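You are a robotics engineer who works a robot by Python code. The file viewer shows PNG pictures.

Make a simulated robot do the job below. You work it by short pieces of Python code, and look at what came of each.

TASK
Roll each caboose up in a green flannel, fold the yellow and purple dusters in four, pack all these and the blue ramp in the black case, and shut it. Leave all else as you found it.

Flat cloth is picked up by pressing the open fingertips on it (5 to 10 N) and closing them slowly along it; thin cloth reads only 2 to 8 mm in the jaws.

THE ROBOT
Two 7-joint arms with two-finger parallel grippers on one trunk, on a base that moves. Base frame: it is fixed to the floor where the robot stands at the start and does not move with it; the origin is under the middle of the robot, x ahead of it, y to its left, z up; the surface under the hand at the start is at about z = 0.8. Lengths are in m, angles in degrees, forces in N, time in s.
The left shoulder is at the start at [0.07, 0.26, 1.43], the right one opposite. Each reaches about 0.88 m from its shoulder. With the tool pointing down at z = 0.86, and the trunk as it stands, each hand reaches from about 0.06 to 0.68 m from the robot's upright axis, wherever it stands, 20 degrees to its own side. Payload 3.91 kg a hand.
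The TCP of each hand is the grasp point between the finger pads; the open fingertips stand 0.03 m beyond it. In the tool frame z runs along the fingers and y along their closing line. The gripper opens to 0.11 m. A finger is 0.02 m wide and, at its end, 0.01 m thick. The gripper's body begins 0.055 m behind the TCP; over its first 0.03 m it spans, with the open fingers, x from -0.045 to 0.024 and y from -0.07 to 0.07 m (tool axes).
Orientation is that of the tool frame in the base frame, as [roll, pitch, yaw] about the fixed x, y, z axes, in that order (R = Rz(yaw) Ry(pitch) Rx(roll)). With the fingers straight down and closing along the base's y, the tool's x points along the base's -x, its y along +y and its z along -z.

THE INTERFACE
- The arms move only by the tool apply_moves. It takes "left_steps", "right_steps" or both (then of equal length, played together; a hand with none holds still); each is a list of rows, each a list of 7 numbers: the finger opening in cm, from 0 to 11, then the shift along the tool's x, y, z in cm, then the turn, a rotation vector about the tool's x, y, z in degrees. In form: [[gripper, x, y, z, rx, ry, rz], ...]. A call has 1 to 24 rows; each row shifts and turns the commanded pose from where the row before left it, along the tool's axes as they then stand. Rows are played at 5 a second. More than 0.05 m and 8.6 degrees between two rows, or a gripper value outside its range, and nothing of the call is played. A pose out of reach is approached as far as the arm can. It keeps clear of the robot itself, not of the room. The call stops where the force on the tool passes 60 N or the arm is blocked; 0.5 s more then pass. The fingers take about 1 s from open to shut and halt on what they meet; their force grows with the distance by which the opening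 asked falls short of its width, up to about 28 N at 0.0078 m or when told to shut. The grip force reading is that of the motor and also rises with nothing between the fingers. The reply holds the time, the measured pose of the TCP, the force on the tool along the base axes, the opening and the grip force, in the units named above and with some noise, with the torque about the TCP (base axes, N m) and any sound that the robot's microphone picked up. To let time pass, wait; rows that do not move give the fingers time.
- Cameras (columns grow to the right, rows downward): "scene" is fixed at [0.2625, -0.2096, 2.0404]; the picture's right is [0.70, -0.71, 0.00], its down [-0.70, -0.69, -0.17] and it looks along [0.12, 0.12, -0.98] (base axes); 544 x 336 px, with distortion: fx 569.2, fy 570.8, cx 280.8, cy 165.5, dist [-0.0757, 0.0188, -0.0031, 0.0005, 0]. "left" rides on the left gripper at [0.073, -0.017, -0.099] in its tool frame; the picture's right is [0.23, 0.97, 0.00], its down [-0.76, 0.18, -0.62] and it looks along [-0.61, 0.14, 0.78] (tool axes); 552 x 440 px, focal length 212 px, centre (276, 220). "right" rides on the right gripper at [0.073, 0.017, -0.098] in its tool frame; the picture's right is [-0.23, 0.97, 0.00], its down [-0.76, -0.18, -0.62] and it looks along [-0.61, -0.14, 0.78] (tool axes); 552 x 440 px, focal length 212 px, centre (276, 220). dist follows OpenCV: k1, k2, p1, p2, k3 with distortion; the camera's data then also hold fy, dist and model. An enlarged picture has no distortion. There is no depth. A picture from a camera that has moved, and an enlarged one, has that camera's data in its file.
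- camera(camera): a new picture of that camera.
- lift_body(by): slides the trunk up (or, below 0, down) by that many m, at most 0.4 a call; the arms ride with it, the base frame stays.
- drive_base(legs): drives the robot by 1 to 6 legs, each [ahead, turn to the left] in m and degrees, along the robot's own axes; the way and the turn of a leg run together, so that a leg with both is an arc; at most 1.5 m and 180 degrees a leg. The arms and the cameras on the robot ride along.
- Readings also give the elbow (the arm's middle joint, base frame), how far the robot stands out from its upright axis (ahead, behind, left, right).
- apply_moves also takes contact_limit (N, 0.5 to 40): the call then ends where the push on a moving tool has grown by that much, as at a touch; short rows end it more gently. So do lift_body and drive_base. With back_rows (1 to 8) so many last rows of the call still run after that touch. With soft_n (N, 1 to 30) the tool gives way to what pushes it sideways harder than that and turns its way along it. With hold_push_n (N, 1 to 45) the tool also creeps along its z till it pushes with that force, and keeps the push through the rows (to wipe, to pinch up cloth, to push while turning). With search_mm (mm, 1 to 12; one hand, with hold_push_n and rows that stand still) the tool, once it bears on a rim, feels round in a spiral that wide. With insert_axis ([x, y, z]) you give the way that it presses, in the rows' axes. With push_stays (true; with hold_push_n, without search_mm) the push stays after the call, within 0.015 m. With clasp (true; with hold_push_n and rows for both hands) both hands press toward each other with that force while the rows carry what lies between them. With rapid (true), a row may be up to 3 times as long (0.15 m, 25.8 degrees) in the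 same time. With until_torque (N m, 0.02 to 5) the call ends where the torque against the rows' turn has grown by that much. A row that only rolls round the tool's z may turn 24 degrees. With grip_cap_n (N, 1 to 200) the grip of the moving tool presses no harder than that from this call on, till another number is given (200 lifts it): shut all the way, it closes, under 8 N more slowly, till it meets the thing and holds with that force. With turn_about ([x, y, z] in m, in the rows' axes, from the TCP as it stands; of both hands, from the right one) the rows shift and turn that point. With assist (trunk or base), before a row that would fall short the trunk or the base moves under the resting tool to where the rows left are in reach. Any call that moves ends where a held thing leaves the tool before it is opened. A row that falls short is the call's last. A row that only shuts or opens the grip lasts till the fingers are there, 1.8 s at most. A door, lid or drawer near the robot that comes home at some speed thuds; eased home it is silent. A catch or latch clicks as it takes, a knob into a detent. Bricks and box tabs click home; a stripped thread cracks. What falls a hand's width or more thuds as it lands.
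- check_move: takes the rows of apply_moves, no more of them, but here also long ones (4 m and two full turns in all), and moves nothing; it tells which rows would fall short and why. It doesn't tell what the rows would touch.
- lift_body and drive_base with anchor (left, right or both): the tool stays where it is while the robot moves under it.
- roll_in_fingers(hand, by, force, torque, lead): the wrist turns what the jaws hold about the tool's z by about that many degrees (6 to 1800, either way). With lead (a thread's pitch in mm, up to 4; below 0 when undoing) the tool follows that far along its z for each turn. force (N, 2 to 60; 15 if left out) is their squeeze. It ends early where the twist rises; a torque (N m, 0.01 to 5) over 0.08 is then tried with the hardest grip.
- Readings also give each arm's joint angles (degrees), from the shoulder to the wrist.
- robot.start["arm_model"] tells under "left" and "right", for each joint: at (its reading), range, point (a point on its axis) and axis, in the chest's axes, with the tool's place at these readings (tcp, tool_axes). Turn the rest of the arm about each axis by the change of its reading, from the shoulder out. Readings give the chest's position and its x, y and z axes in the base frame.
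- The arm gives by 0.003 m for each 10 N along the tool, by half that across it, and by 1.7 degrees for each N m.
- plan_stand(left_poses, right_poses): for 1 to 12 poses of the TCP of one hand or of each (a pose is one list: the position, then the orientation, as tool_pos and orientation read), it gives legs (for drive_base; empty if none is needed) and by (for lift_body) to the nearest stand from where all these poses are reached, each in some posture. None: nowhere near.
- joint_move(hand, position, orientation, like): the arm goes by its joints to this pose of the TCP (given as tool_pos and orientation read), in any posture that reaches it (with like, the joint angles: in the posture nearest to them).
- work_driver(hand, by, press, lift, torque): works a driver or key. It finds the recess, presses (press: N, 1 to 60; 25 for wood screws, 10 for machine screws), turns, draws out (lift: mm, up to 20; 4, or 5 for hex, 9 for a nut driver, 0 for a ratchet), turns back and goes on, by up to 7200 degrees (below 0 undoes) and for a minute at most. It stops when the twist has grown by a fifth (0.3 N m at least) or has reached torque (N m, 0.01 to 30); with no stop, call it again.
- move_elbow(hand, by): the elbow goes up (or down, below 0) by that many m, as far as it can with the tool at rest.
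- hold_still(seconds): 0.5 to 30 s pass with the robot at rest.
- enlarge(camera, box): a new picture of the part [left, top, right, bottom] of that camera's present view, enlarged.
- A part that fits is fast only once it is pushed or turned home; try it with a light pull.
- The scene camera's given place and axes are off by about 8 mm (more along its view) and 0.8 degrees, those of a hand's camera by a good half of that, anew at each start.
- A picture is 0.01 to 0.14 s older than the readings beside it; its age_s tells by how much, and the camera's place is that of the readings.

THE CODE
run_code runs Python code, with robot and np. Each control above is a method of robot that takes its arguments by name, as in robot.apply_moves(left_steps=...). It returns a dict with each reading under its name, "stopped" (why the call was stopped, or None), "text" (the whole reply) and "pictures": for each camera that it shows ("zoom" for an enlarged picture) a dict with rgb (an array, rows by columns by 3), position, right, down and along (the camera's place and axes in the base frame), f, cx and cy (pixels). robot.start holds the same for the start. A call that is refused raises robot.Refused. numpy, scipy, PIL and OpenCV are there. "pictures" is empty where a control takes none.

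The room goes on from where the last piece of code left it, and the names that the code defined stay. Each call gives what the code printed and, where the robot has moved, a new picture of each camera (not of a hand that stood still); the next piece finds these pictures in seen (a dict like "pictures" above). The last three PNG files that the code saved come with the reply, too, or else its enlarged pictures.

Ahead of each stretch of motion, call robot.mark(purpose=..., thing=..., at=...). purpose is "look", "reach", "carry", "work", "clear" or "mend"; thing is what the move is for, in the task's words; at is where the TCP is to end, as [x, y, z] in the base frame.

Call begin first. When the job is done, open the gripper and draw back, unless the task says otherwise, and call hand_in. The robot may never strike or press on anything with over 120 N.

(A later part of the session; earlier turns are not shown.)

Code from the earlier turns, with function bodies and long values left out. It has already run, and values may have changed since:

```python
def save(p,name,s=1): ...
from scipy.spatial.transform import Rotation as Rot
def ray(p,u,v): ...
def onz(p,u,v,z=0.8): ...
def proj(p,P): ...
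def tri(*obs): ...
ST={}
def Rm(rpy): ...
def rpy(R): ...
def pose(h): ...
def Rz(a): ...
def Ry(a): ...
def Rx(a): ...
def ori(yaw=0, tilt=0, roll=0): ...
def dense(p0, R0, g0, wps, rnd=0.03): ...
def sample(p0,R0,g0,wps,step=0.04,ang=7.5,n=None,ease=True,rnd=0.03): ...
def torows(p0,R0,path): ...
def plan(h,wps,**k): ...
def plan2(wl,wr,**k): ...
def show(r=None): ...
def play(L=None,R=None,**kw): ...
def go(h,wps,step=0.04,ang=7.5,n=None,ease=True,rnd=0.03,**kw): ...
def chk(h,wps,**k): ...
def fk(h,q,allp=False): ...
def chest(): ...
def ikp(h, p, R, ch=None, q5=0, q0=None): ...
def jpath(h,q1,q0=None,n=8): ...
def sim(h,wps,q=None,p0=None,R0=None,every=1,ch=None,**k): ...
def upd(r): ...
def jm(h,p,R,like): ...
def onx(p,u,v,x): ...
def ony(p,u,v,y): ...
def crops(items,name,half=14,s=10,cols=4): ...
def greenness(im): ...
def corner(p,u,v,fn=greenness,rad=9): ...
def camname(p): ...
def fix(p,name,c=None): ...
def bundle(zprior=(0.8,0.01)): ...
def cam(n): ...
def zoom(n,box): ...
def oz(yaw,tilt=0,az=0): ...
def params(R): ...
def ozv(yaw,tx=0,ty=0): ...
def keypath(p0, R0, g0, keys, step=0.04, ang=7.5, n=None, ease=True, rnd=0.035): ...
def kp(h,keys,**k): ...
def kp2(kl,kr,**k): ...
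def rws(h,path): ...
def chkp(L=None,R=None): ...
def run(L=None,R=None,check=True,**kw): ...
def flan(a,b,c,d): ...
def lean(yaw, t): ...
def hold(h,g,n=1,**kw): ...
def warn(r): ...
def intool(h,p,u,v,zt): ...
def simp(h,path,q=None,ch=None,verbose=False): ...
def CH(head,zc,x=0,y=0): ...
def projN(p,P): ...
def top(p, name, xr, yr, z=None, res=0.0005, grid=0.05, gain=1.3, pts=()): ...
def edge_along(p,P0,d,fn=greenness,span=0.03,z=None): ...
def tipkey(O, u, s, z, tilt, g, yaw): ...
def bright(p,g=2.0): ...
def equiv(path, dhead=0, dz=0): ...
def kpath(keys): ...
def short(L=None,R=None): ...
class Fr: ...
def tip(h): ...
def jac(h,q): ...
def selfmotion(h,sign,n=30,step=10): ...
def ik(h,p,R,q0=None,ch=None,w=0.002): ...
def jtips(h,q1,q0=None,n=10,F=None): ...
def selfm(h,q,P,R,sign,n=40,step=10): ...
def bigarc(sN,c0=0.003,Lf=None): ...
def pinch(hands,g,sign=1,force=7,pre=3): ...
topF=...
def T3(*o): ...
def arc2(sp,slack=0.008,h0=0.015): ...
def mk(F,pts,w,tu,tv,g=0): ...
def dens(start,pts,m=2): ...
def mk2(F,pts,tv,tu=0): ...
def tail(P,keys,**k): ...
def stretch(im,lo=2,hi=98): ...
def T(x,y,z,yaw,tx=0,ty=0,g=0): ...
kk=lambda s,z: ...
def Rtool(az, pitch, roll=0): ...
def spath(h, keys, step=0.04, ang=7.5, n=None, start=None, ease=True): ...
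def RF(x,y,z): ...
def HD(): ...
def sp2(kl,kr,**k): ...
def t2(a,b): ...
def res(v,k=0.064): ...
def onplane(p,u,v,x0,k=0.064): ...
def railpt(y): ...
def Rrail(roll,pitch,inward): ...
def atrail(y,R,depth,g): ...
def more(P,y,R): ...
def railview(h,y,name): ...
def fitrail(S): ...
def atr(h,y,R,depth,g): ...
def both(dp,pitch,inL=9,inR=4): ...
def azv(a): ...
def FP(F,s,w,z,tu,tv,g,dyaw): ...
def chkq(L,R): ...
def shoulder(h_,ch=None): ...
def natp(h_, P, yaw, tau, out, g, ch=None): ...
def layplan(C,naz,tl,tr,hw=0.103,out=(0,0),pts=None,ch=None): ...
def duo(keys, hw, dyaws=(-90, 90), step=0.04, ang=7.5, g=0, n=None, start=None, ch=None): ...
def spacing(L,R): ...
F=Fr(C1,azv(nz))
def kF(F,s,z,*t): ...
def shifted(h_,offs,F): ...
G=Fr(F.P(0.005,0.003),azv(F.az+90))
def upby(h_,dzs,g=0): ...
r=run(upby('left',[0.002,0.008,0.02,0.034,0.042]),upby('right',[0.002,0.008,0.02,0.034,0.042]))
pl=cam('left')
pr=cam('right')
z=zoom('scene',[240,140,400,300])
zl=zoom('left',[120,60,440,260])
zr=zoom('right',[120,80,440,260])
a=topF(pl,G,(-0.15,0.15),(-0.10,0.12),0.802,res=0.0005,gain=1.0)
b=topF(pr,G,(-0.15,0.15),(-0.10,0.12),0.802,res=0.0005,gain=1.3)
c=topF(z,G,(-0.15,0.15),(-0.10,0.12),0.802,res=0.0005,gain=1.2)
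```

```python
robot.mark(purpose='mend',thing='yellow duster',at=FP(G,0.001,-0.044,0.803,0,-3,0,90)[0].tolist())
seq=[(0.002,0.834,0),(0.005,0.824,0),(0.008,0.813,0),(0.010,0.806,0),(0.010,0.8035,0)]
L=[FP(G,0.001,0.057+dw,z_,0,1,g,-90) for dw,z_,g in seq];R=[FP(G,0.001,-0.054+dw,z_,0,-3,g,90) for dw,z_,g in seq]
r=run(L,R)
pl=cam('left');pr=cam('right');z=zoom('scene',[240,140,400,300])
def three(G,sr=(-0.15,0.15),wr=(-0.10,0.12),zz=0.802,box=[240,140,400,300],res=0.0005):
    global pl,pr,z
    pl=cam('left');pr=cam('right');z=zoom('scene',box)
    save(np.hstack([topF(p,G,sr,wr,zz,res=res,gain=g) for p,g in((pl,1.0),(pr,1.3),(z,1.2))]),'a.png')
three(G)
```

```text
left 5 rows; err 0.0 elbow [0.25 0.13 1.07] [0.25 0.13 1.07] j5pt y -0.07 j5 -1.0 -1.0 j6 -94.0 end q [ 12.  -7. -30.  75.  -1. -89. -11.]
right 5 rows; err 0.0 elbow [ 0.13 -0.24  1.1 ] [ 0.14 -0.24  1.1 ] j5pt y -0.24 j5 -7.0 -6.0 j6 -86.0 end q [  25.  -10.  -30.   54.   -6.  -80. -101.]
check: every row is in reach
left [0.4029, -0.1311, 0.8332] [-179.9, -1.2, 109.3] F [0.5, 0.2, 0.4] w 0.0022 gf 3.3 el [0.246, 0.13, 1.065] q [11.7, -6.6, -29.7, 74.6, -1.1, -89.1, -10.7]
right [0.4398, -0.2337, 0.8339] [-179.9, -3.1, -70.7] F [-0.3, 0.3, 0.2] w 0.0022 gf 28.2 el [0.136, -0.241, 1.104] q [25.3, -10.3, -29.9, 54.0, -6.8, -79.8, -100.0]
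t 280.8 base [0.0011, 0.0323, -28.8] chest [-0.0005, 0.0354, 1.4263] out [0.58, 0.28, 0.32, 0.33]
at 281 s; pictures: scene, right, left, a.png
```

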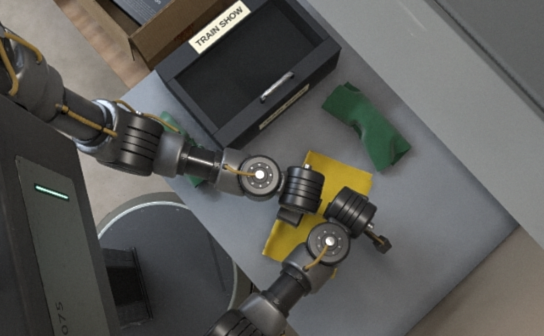

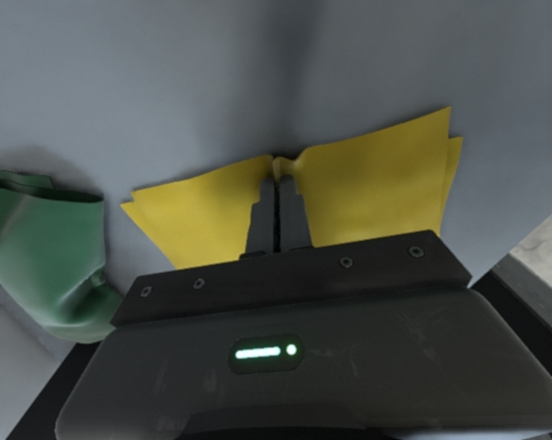

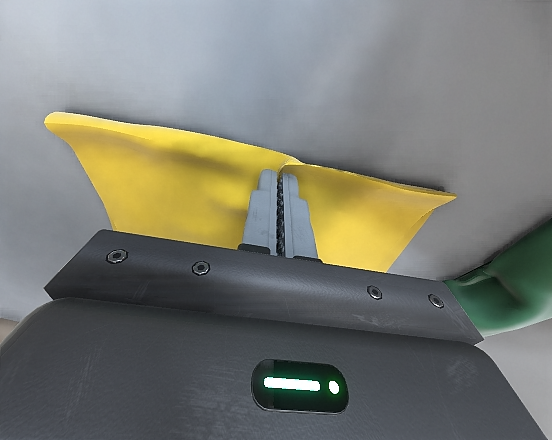

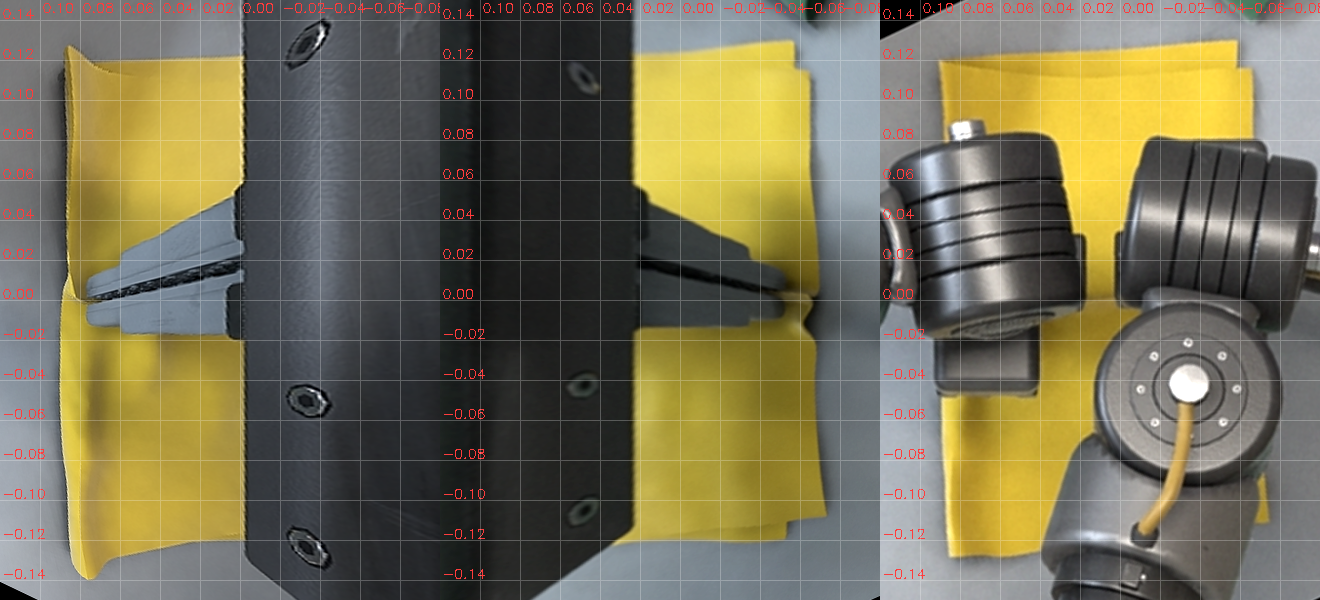

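```python
rows=[[0,0,0,0,0,0,0]]+[[g,0.01,0,0,0,0,0] for g in(0.7,1.3,1.9,2.5,3.0,3.3,3.3)]
r=play(L=rows,R=rows,hold_push_n=3);show(r)
seq=[(0.807,3.3),(0.811,4.2),(0.812,5.6),(0.810,6.4),(0.8075,6.4)]
L=[FP(G,0.002,0.064,z_,0,1,g,-90) for z_,g in seq];R=[FP(G,0.002,-0.040-0.004*(i==0),z_,0,-2,g,90) for i,(z_,g) in enumerate(seq)]
r=run(L,R)
three(G)
```

```text
left [0.403, -0.1304, 0.8321] [180.0, -0.8, 109.3] F [0.3, 0.4, 3.3] w 0.0322 gf 0.1 el [0.246, 0.132, 1.065] q [11.5, -6.4, -29.8, 74.6, -1.1, -88.5, -10.6]
right [0.4395, -0.2341, 0.8324] [-179.9, -3.1, -70.7] F [-0.8, 0.6, 2.5] w 0.0326 gf 0.2 el [0.137, -0.241, 1.104] q [25.5, -10.3, -29.8, 53.4, -6.9, -79.4, -99.9]
t 287.9 base [0.0011, 0.0323, -28.8] chest [-0.0011, 0.0359, 1.4264] out [0.58, 0.28, 0.32, 0.33]
left 5 rows; err 0.0 elbow [0.25 0.13 1.07] [0.25 0.13 1.07] j5pt y -0.07 j5 -1.0 -1.0 j6 -90.0 end q [ 12.  -7. -30.  75.  -1. -89. -11.]
right 5 rows; err 0.0 elbow [ 0.14 -0.24  1.1 ] [ 0.14 -0.24  1.11] j5pt y -0.24 j5 -8.0 -8.0 j6 -82.0 end q [  25.  -11.  -28.   54.   -8.  -81. -100.]
check: every row is in reach
left [0.4051, -0.1324, 0.8373] [-179.8, -1.1, 109.3] F [0.3, 0.7, 0.2] w 0.0636 gf 0.0 el [0.248, 0.129, 1.065] q [11.9, -6.8, -29.4, 75.0, -1.2, -89.9, -10.8]
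right [0.4395, -0.2294, 0.8365] [179.5, -2.0, -70.5] F [-0.2, 0.1, 0.5] w 0.0638 gf 0.0 el [0.14, -0.242, 1.105] q [26.0, -10.4, -28.8, 53.5, -12.0, -80.8, -96.0]
t 289.3 base [0.0011, 0.0323, -28.8] chest [-0.0009, 0.0359, 1.4255] out [0.58, 0.28, 0.32, 0.33]
at 289 s; pictures: scene, right, left, a.png
```

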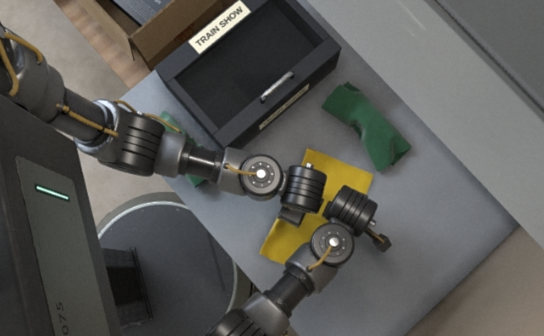

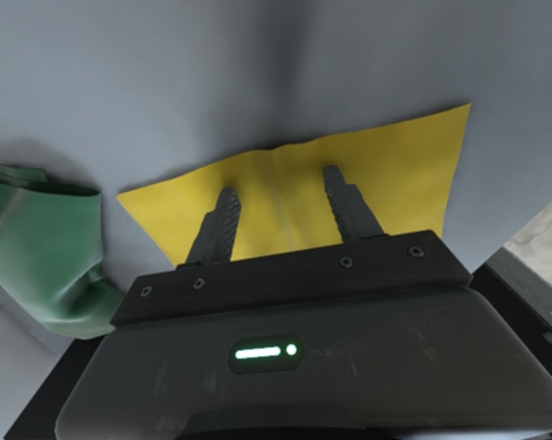

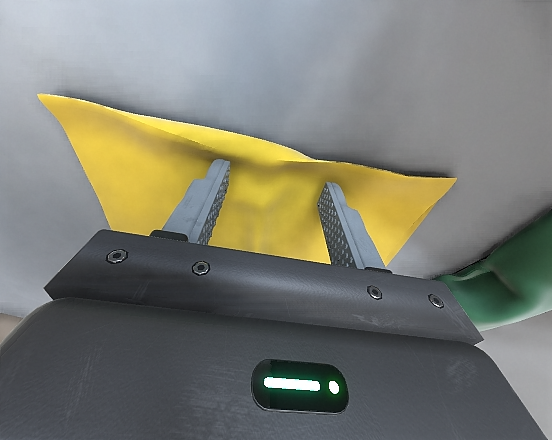

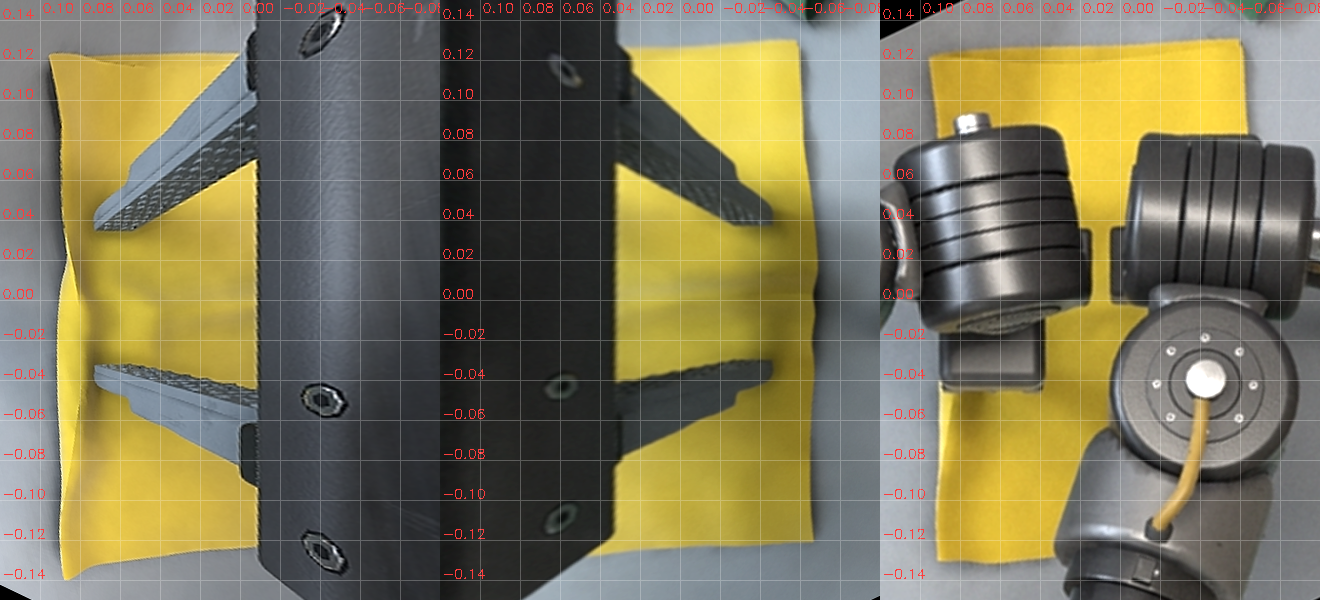

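```python
def pinch2(hands,g,force=7,rate=0.5,dx=(0.06,-0.06),dy=0.0,pre=2):
    n=int(round(g/rate));gs=[round(g-g/n*i,3) for i in range(1,n)]+[0.0]
    mk_=lambda d:[[g,0,0,0,0,0,0]]*pre+[[x,d,dy/n,0,0,0,0] for x in gs]+[[0,0,0,0,0,0,0]]
    r=play(L=mk_(dx[0]) if 'left' in hands else None,R=mk_(dx[1]) if 'right' in hands else None,hold_push_n=force);show(r);return r
robot.mark(purpose='work',thing='yellow duster',at=pose('right')[0].tolist())
r=pinch2(('left','right'),6.4)
print(G.loc(tip('left')),G.loc(tip('right')))
three(G)
zl=zoom('left',[160,100,400,260]);zr=zoom('right',[160,100,400,260])
save(bright(zl,1.1),'l.png',1.4);save(bright(zr,1.5),'r.png',1.4)
```

```text
left [0.4021, -0.127, 0.832] [179.9, -0.7, 109.4] F [0.8, -0.8, 4.7] w 0.0036 gf 28.0 el [0.245, 0.135, 1.063] q [11.1, -6.1, -29.6, 75.4, -1.3, -88.7, -10.6]
right [0.4378, -0.2226, 0.832] [179.8, -2.0, -70.4] F [-0.4, 0.5, 9.2] w 0.0048 gf 5.0 el [0.14, -0.24, 1.105] q [25.8, -10.7, -29.7, 52.7, -11.9, -79.6, -95.2]
t 300.1 base [0.0011, 0.0323, -28.8] chest [-0.0021, 0.0363, 1.4255] out [0.57, 0.28, 0.32, 0.33]
[0.0011 0.0707 0.802 ] [ 0.0028 -0.0327  0.802 ]
at 300 s; pictures: scene, right, left, a.png, l.png, r.png
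```

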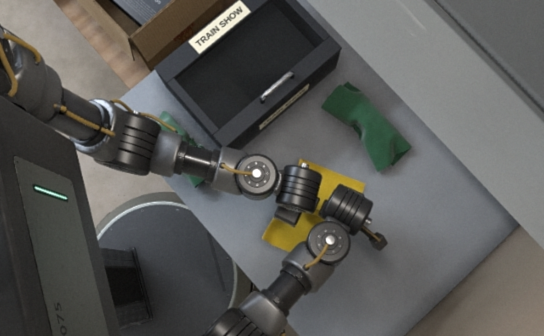

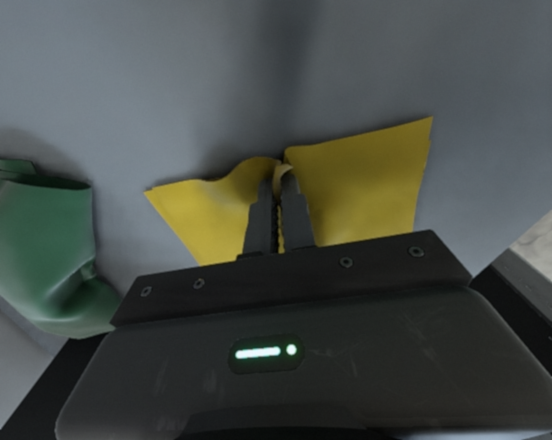

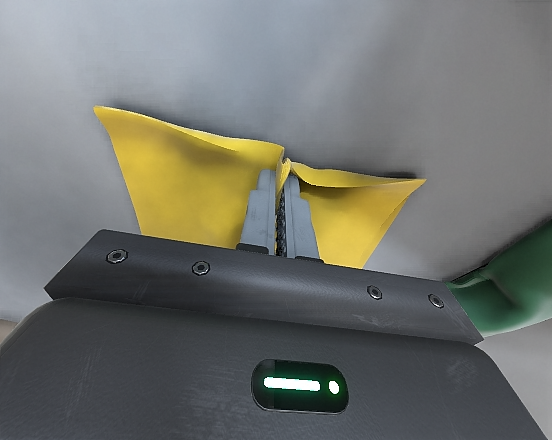

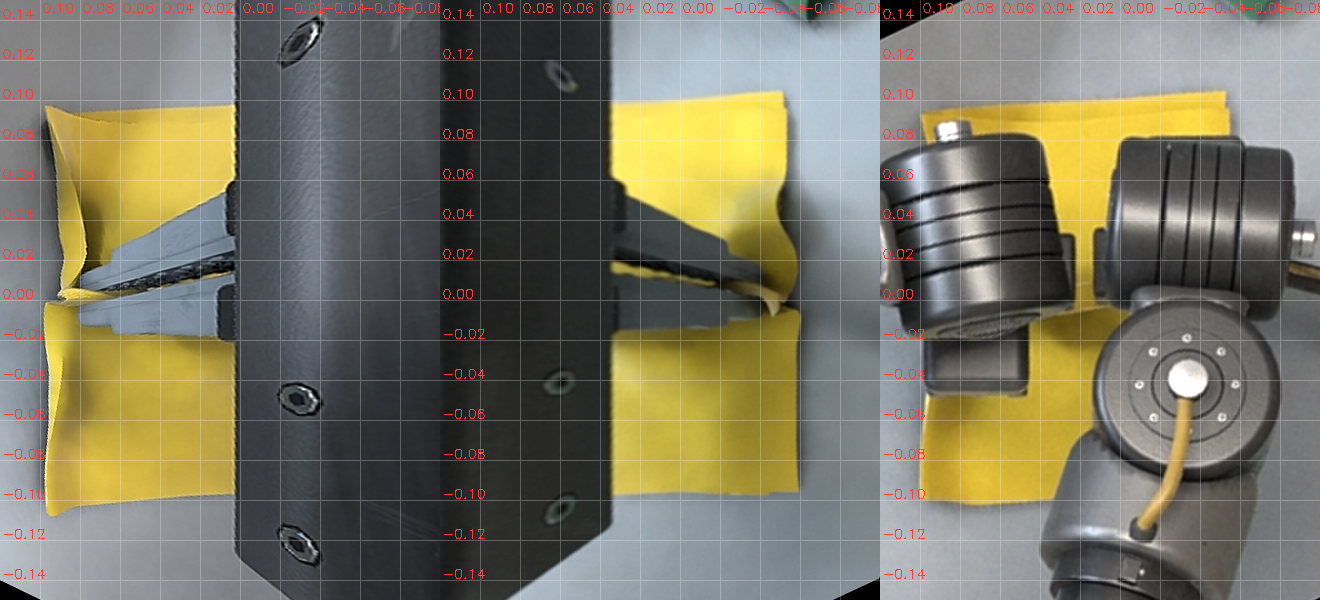

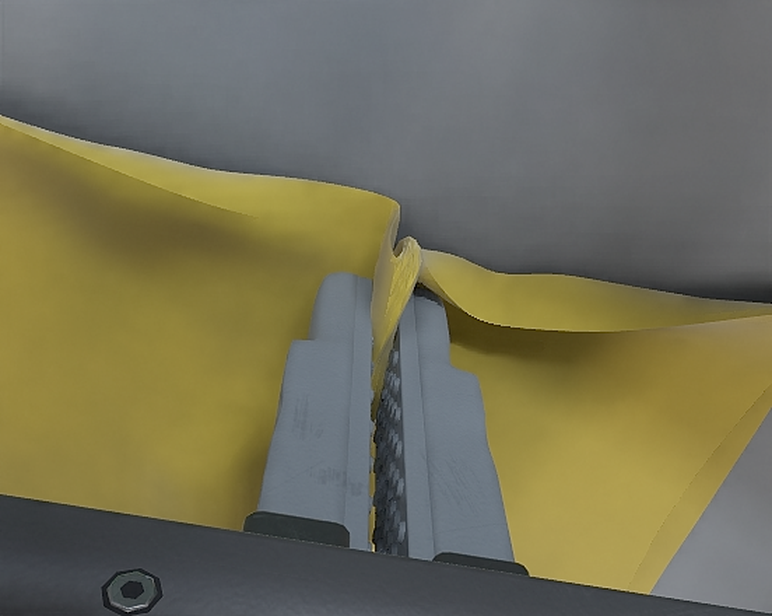

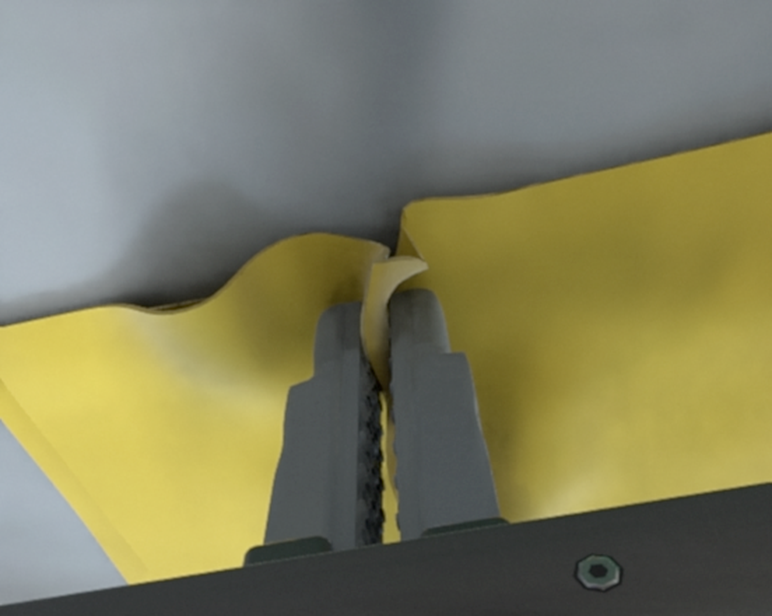

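```python
robot.mark(purpose='work',thing='yellow duster',at=(pose('right')[0]+[0,0,0.12]).tolist())
dz=[0.002,0.008,0.02,0.036,0.05,0.058]
r=run(upby('left',dz),upby('right',dz))
three(G)
zl=zoom('left',[120,60,440,260]);zr=zoom('right',[120,80,440,260])
save(bright(zl,1.1),'l.png',1.4);save(bright(zr,1.5),'r.png',1.4)
```

```text
left 6 rows; err 0.0 elbow [0.24 0.14 1.06] [0.24 0.14 1.06] j5pt y -0.06 j5 -1.0 -1.0 j6 -100.0 end q [  11.   -6.  -29.   87.   -1. -100.  -11.]
right 6 rows; err 0.0 elbow [ 0.13 -0.24  1.1 ] [ 0.14 -0.23  1.11] j5pt y -0.24 j5 -14.0 -12.0 j6 -92.0 end q [ 24. -11. -27.  67. -14. -92. -96.]
check: every row is in reach
left [0.4028, -0.1255, 0.8871] [-180.0, -1.0, 109.4] F [0.5, 0.0, -0.3] w 0.0036 gf 27.8 el [0.2421, 0.137, 1.063] q [10.5, -6.0, -29.3, 86.3, -1.6, -99.3, -10.7]
right [0.4369, -0.2232, 0.8866] [179.7, -1.9, -70.4] F [-0.3, 0.5, 0.3] w 0.0043 gf 3.7 el [0.131, -0.239, 1.1] q [24.2, -10.4, -25.3, 65.3, -22.8, -91.2, -88.1]
t 302.0 base [0.0011, 0.0323, -28.8] chest [-0.0008, 0.0356, 1.4261] out [0.57, 0.28, 0.32, 0.33]
at 302 s; pictures: scene, right, left, a.png, l.png, r.png
```

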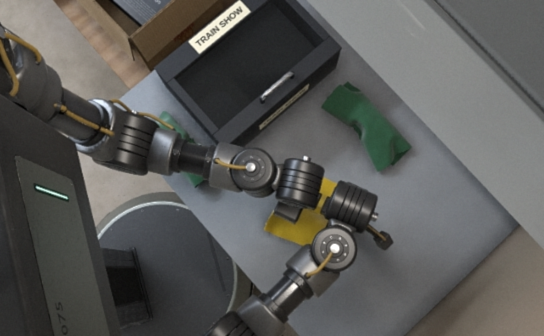

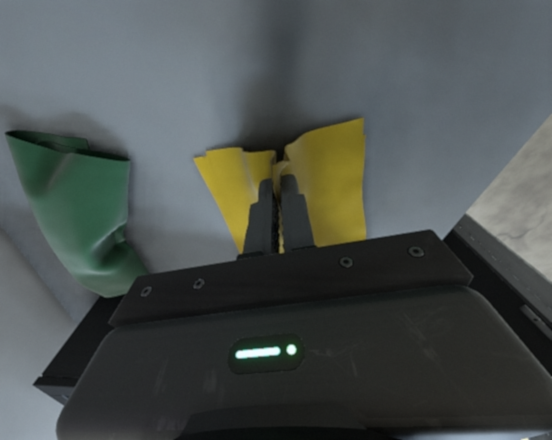

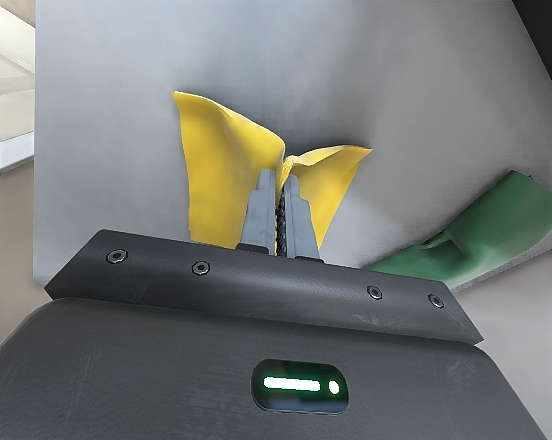

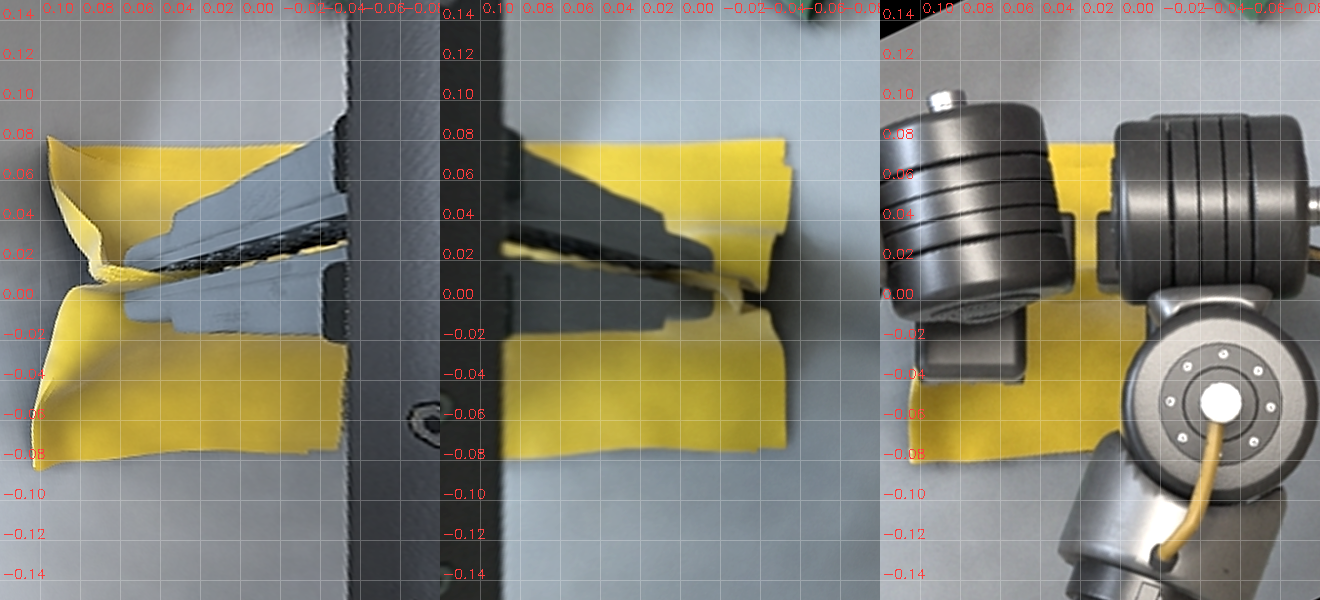

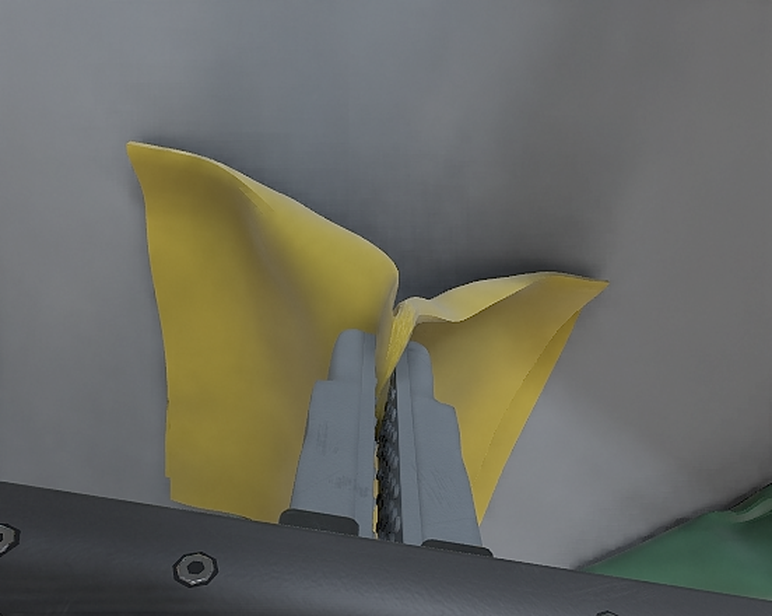

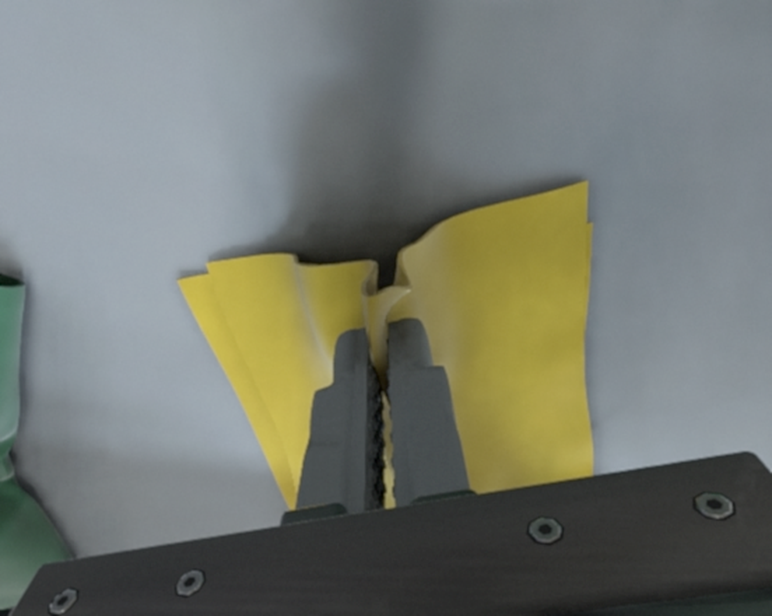

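```python
def edgeF(y): return Fr(np.array([0.2305+0.063*y,y,0.0]),azv(-3.6))
hw2=np.linalg.norm(tip('left')-tip('right'))/2;print(hw2)
c0=(tip('left')+tip('right'))/2
for yc,naz in((-0.095,-3.6),(-0.105,-3.6),(-0.11,-8)):
    Y=Fr(edgeF(yc).O,azv(naz))
    keys=[(c0[0]-0.005,c0[1]+0.003,0.912,17,8,8,0,3),kF(Y,0.135,0.918,12,12,0,4),kF(Y,0.11,0.885,13,13,0,4),kF(Y,0.06,0.84,14,14,0,3),kF(Y,0.012,0.81,14,14,0,3)]
    L,R=duo(keys,hw2,step=0.026,ang=6);print(yc,naz);simp('left',L);simp('right',R);print(chkq(L,R))
```

```text
0.052500183304729386
-0.095 -3.6
left 14 rows; err 0.0 elbow [0.16 0.14 1.05] [0.24 0.31 1.06] j5pt y -0.06 j5 -9.0 -0.0 j6 -101.0 end q [-11.  13. -49. 107.  -0. -76. -15.]
right 14 rows; err 0.0 elbow [-0.09 -0.3   1.05] [ 0.12 -0.22  1.1 ] j5pt y -0.24 j5 -24.0 -7.0 j6 -99.0 end q [ -1.  16. -55. 104.  -7. -77. -51.]
every row is in reach
-0.105 -3.6
left 14 rows; err 0.0 elbow [0.16 0.14 1.05] [0.24 0.3  1.06] j5pt y -0.06 j5 -9.0 -0.0 j6 -101.0 end q [-10.  12. -50. 106.  -0. -76. -14.]
right 14 rows; err 0.0 elbow [-0.1  -0.3   1.05] [ 0.12 -0.22  1.1 ] j5pt y -0.24 j5 -24.0 -8.0 j6 -99.0 end q [ -2.  16. -53. 104.  -8. -77. -52.]
every row is in reach
-0.11 -8
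left 15 rows; err 0.0 elbow [0.17 0.14 1.05] [0.24 0.3  1.06] j5pt y -0.06 j5 -11.0 -2.0 j6 -101.0 end q [ -9.  12. -50. 105.  -2. -76. -17.]
right 15 rows; err 0.0 elbow [-0.1  -0.3   1.05] [ 0.12 -0.23  1.1 ] j5pt y -0.24 j5 -24.0 -6.0 j6 -99.0 end q [ -3.  17. -53. 105.  -6. -77. -49.]
every row is in reach
at 302 s; pictures: scene
```

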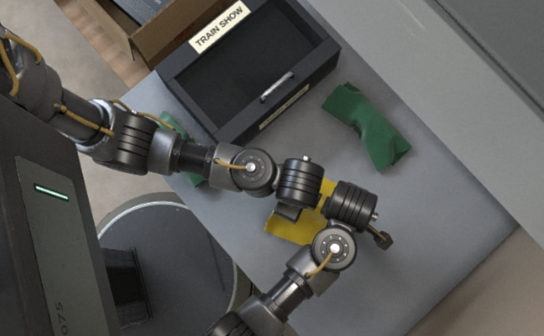

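```python
Y=edgeF(-0.085)
keys=[(c0[0]-0.003,c0[1]+0.002,0.915,17,8,8,0,3),kF(Y,0.14,0.925,12,12,0,5)]
L,R=duo(keys,hw2,step=0.026,ang=6)
k2=[kF(Y,0.115,0.888,13,13,0,4),kF(Y,0.06,0.84,14,14,0,3),kF(Y,0.012,0.81,14,14,0,3)]
L2,R2=duo(k2,hw2,step=0.02,ang=6,start=(L[-1][:2],R[-1][:2]));print(chkq(L+L2,R+R2))
robot.mark(purpose='carry',thing='yellow duster',at=R2[-1][0].tolist())
r=run(L,R)
zl=zoom('left',[160,60,400,260]);zr=zoom('right',[160,80,400,260])
save(bright(zl,1.1),'l.png',1.4);save(bright(zr,1.5),'r.png',1.4)
```

```text
every row is in reach
left 8 rows; err 0.0 elbow [0.16 0.14 1.05] [0.24 0.23 1.06] j5pt y -0.06 j5 -8.0 -2.0 j6 -102.0 end q [  -7.    0.  -23.  120.   -8. -101.  -35.]
right 8 rows; err 0.0 elbow [ 0.03 -0.24  1.06] [ 0.12 -0.22  1.1 ] j5pt y -0.24 j5 -24.0 -14.0 j6 -100.0 end q [   9.   -4.  -41.  102.  -14. -100.  -59.]
check: every row is in reach
left [0.3641, -0.0373, 0.9541] [172.7, 9.3, 85.7] F [0.8, 0.1, -0.3] w 0.0036 gf 27.9 el [0.162, 0.23, 1.046] q [-7.3, 0.2, -22.9, 120.1, -8.6, -101.6, -34.4]
right [0.3555, -0.1443, 0.9544] [-167.1, -1.7, -93.9] F [-0.1, 0.5, 0.8] w 0.0043 gf 3.7 el [0.258, -0.359, 1.274] q [67.8, -1.2, -107.2, 96.8, -73.6, -36.9, 72.2]
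t 306.5 base [0.0011, 0.0323, -28.8] chest [-0.0002, 0.0353, 1.4251] out [0.49, 0.28, 0.32, 0.32]
at 307 s; pictures: scene, right, left, l.png, r.png
```

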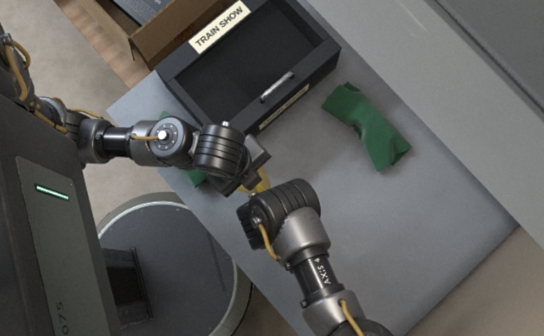

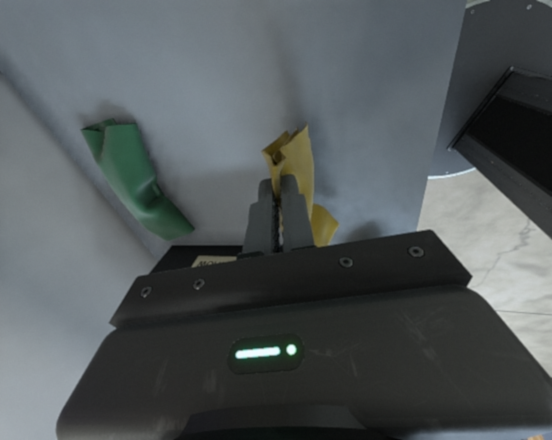

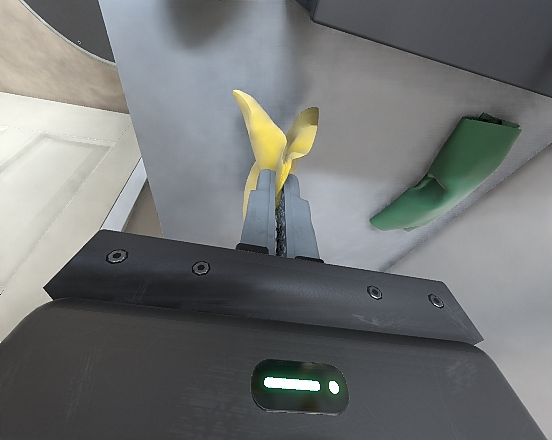

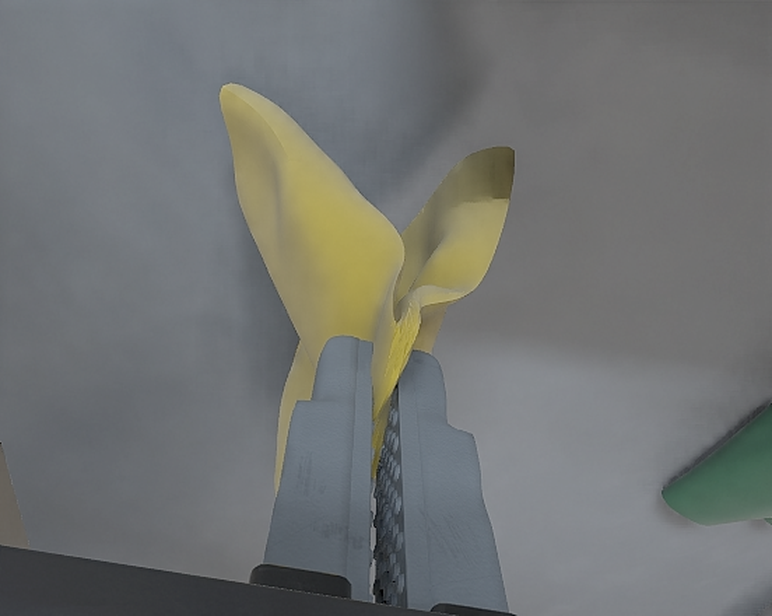

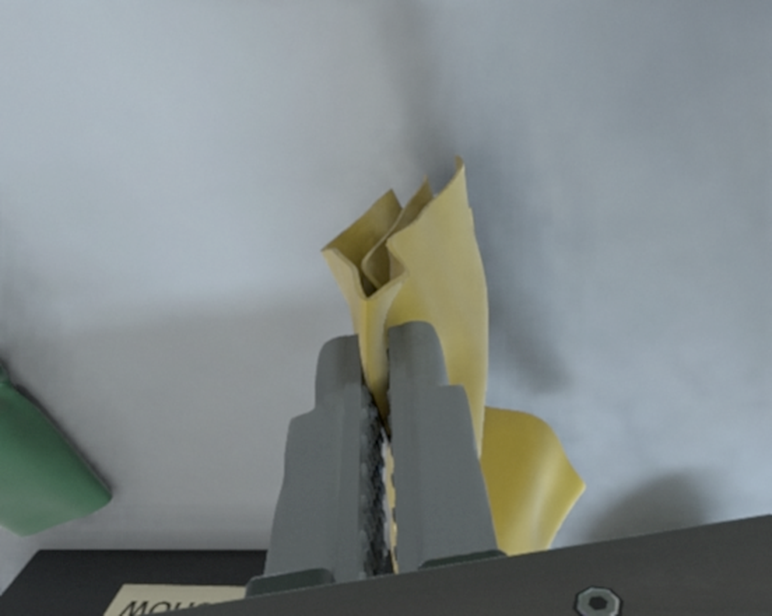

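```python
X=tri((zl,225/1.4,88/1.4),(zr,585/1.4,487/1.4));print(X,Y.loc(X[0]));print(Y.loc(tip('left')),Y.loc(tip('right')))
for nm,p,u,v in(('far fold corner',zl,505,148),('R near',zr,458,157),('R mid',zr,428,178),('R far',zr,393,190),('R kink',zr,324,249)):
    print(nm,Y.loc(onz(p,u/1.4,v/1.4,0.83)).round(3))
p,R_=pose('right');q=np.array(ST['right_joint angles'])
for sg in(1,-1):
    print('sign',sg)
    for qq,el in selfm('right',q,p,R_,sg,n=24,step=12)[::2]:print(qq.round(0),el.round(3))
L2,R2=duo(k2,hw2,step=0.02,ang=6);simp('right',R2)
```

```text
(array([ 0.3291, -0.0198,  0.8268]), [0.0017, 0.0017]) [0.0997 0.0716 0.8268]
[0.1394 0.0515 0.9247] [ 0.1405 -0.0519  0.9252]
far fold corner [0.182 0.073 0.83 ]
R near [ 0.134 -0.069  0.83 ]
R mid [ 0.145 -0.064  0.83 ]
R far [ 0.157 -0.062  0.83 ]
R kink [ 0.186 -0.046  0.83 ]
sign 1
[  63.    0. -100.   96.  -80.  -41.   69.] [ 0.244 -0.361  1.247]
sign -1
[  73.   -3. -114.   98.  -67.  -33.   75.] [ 0.273 -0.353  1.301]
[  82.   -9. -128.  100.  -54.  -27.   82.] [ 0.296 -0.325  1.353]
[  90.  -17. -142.  101.  -41.  -22.   90.] [ 0.312 -0.28   1.399]
right 10 rows; err 0.0 elbow [ 0.18 -0.39  1.18] [ 0.25 -0.36  1.27] j5pt y -0.18 j5 -72.0 -48.0 j6 -55.0 end q [  53.    8. -121.  101.  -48.  -55.   58.]
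at 307 s; pictures: none, as the robot has not moved
```

```python
def edgelay(Y,tau=(8,8),out=(0,4),send=0.125):
    return [kF(Y,0.0,0.925,*tau,*out),kF(Y,-0.062,0.90,*tau,*out),kF(Y,-0.062,0.845,3,3,*out),kF(Y,-0.02,0.826,0,0,*out),kF(Y,0.05,0.816,-4,-4,*out),kF(Y,send,0.809,-8,-8,*out)]
c,C=chest()
for back,dh in((0,0),(0.06,0),(0.06,8),(0.10,10)):
    hh=HD();c2=c-back*azv(hh+dh/2);C2=Rz(dh)@C;ch=(c2,C2)
    st=[(c2+C2@C.T@(pose(h_)[0]-c),C2@C.T@pose(h_)[1]) for h_ in('left','right')]
    L,R=duo(edgelay(Y),hw2,step=0.026,ang=6,start=st,ch=ch);print('back',back,dh)
    simp('left',L,ch=ch);simp('right',R,ch=ch)
    back_=lambda P:[(c+C@C2.T@(a-c2),C@C2.T@B,g) for a,B,g in P]
    print(chkq(back_(L),back_(R)))
```

```text
back 0 0
left 19 rows; err 0.0 elbow [0.13 0.19 1.05] [0.2  0.3  1.06] j5pt y 0.01 j5 -24.0 -9.0 j6 -105.0 end q [   0.   -3.  -21.   90.  -24. -100.  -20.]
right 19 rows; err 0.0 elbow [ 0.22 -0.36  1.2 ] [ 0.26 -0.27  1.27] j5pt y -0.15 j5 -84.0 -64.0 j6 -51.0 end q [  61.  -15. -123.   58.  -64.  -10.   54.]
left hand would fall short: row 3, 4, 5, 6, 7 (row 3: the arm would meet the robot's body; short by 0.017 m and 1.0 degrees; the last pose is in reach with the trunk moved by -0.15 m; with assist the robot looks for a place from which the rows are in reach)
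back 0.06 0
left 17 rows; err 0.0 elbow [0.09 0.18 1.05] [0.19 0.3  1.06] j5pt y 0.01 j5 -18.0 -9.0 j6 -106.0 end q [  9.  -5. -19.  80. -18. -98. -27.]
right 17 rows; err 0.0 elbow [ 0.15 -0.36  1.2 ] [ 0.21 -0.21  1.27] j5pt y -0.14 j5 -83.0 -66.0 j6 -47.0 end q [  59.  -19. -118.   35.  -66.   -4.   36.]
left hand would fall short: row 2, 3, 4, 5 (row 2: the arm would meet the robot's body; short by 0.006 m and 0.0 degrees; the last pose is in reach with the trunk moved by -0.1 m; with assist the robot looks for a place from which the rows are in reach)
back 0.06 8
left 19 rows; err 0.0 elbow [0.07 0.18 1.05] [0.19 0.29 1.07] j5pt y 0.01 j5 -18.0 -9.0 j6 -106.0 end q [ 13.  -8. -26.  72. -18. -96. -28.]
right 19 rows; err 0.0 elbow [ 0.2  -0.35  1.2 ] [ 0.25 -0.25  1.27] j5pt y -0.13 j5 -84.0 -65.0 j6 -50.0 end q [  61.   -7. -116.   52.  -65.   -9.   47.]
left hand would fall short: row 4, 5, 6, 7 (row 4: the arm would meet the robot's body; short by 0.011 m and 1.0 degrees; the last pose is in reach with the trunk moved by -0.45 m; with assist the robot looks for a place from which the rows are in reach)
back 0.1 10
left 19 rows; err 0.0 elbow [0.04 0.17 1.05] [0.18 0.29 1.09] j5pt y 0.0 j5 -16.0 -9.0 j6 -105.0 end q [ 21. -11. -26.  60. -16. -92. -31.]
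right 19 rows; err 0.0 elbow [ 0.17 -0.35  1.21] [ 0.23 -0.22  1.28] j5pt y -0.14 j5 -81.0 -65.0 j6 -47.0 end q [  61.   -8. -115.   40.  -65.   -4.   39.]
left hand would fall short: row 7, 16 (row 7: the arm would meet the robot's body; short by 0.025 m and 0.0 degrees; the last pose is in reach with the trunk moved by -0.1 m; with assist the robot looks for a place from which the rows are in reach)
right hand would fall short: row 15, 16, 18 (row 15: the arm would meet the other arm; short by 0.005 m and 0.0 degrees; another posture of the arm reaches the last pose; with assist the robot looks for a place from which the rows are in reach)
at 308 s; pictures: scene
```

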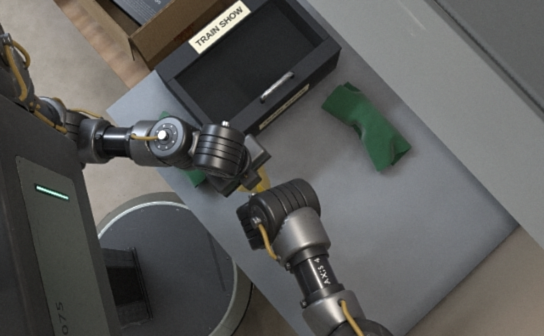

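```python
robot.mark(purpose='carry',thing='yellow duster',at=[0.15,-0.06,0.86])
r=upd(robot.drive_base(legs=[[-0.225,-4]]));show(r)
print(tip('left'),tip('right'))
c0=(tip('left')+tip('right'))/2;print(edgeF(c0[1]).loc(tip('left')),edgeF(c0[1]).loc(tip('right')))
z=zoom('scene',[110,170,260,320]);save(bright(z,1.3),'s.png',1.2)
```

```text
left [0.1662, 0.0535, 0.9546] [172.6, 9.4, 82.2] F [0.4, 0.0, -0.3] w 0.0036 gf 28.4 el [-0.017, 0.333, 1.046] q [-7.3, 0.2, -22.9, 120.0, -8.6, -101.6, -34.3]
right [0.1511, -0.0529, 0.9552] [-167.0, -1.8, -97.4] F [-0.3, 0.7, 0.5] w 0.0043 gf 3.7 el [0.041, -0.262, 1.274] q [67.8, -1.1, -107.1, 96.7, -73.5, -36.8, 72.0]
t 310.1 base [-0.1947, 0.1509, -32.1] chest [-0.1936, 0.1494, 1.4252] out [0.49, 0.28, 0.32, 0.32]
[0.1694 0.0482 0.9252] [ 0.1577 -0.0547  0.926 ]
[-0.064   0.0475  0.9252] [-0.0692 -0.0559  0.926 ]
at 311 s; pictures: scene, right, left, s.png
```

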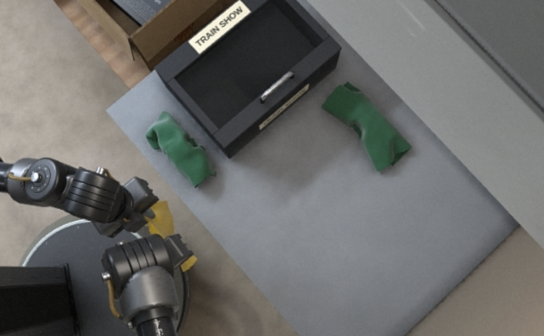

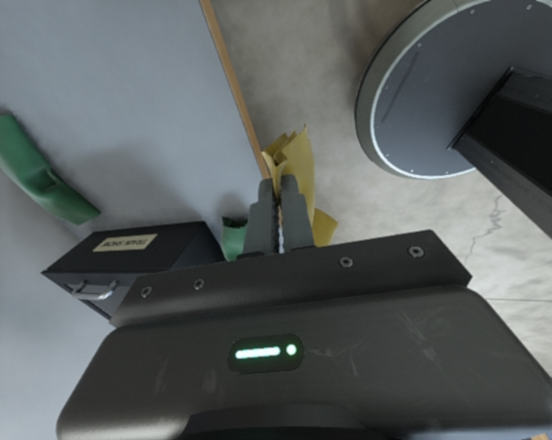

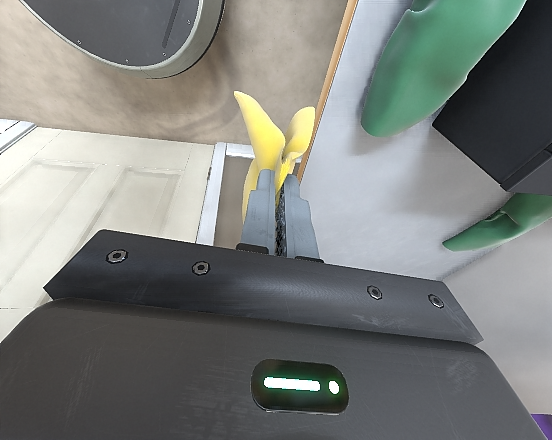

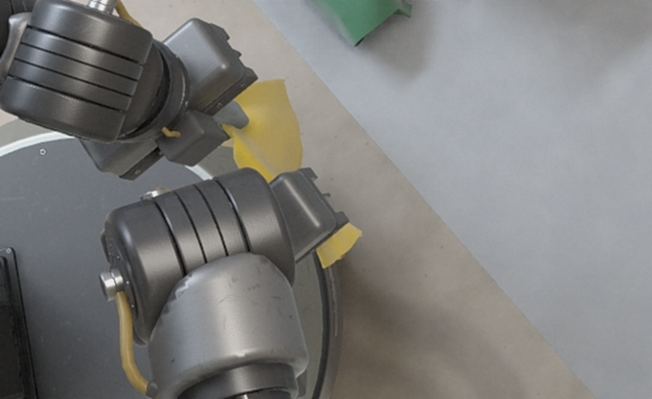

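```python
z=zoom('scene',[140,0,360,175]);zc=z
top(z,'t1.png',(0.33,0.75),(-0.03,0.33),z=0.914,res=0.0005,grid=0.05,gain=2.2)
def boxpts(x,y,z_,n=(3,5,2)):
    return np.array([[a,b,c] for a in np.linspace(*x,n[0]) for b in np.linspace(*y,n[1]) for c in np.linspace(*z_,n[2])])
def handpts(h_,g):
    sy=-0.017 if h_=='left' else 0.017;o=g/200
    P=[boxpts((-0.045,0.024),(-0.07,0.07),(-0.085,-0.055),(4,8,2)),boxpts((-0.045,0.03),(-0.06,0.06),(-0.13,-0.085),(4,7,3)),
       boxpts((0.055,0.093),(sy-0.02,sy+0.02),(-0.122,-0.085),(3,3,3)),
       np.array([[0.05*np.cos(a),0.05*np.sin(a),zz] for a in np.arange(0,6.28,0.52) for zz in(-0.14,-0.165,-0.19,-0.215,-0.24)])]
    for sg in(1,-1):
        for zz,th in((0.03,0.008),(0.012,0.011),(0.005,0.015),(-0.015,0.018),(-0.035,0.021),(-0.055,0.025)):
            P.append(np.array([[a,sg*(o+b),zz] for a in(-0.0105,0.0105) for b in(0,th)]))
    return np.vstack(P)
def sdbox(P,B):
    c_,az,half=B;q=np.abs((P-c_)@Rz(az))-half
    return np.linalg.norm(np.maximum(q,0),axis=1)+np.minimum(q.max(1),0)
CASE0=(np.array([0.543,0.137,0.8565]),-2.2,np.array([0.158,0.112,0.0575]))
def clear(h_,path,boxes):
    out={}
    for nm,B in boxes.items():
        d=[sdbox(a+handpts(h_,g)@R_.T,B).min() for a,R_,g in path];out[nm]=(round(float(min(d)),3),int(np.argmin(d))+1)
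    d=[(lambda P:(P[:,1]-(-0.47-0.038*P[:,0])).min())(a+handpts(h_,g)@R_.T) for a,R_,g in path];out['wall']=round(float(min(d)),3)
    d=[(a+handpts(h_,g)@R_.T)[:,2].min() for a,R_,g in path];out['minz']=round(float(min(d)),4)
    print(h_,out);return out
R_=Rot.from_euler('xyz',[148.5,-16.0,24.2],degrees=True).as_matrix();p_=np.array([0.4845,-0.0886,0.8369])
clear('left',[(p_,R_,0),(p_-0.028*azv(F.az)+[0,0,0.006],R_,2),(p_-0.036*azv(F.az)+[0,0,0.02],R_,2)],{'case':CASE0})
```

```text
left {'case': (-0.016, 3), 'wall': 0.343, 'minz': 0.8054}
at 312 s; pictures: t1.png
```

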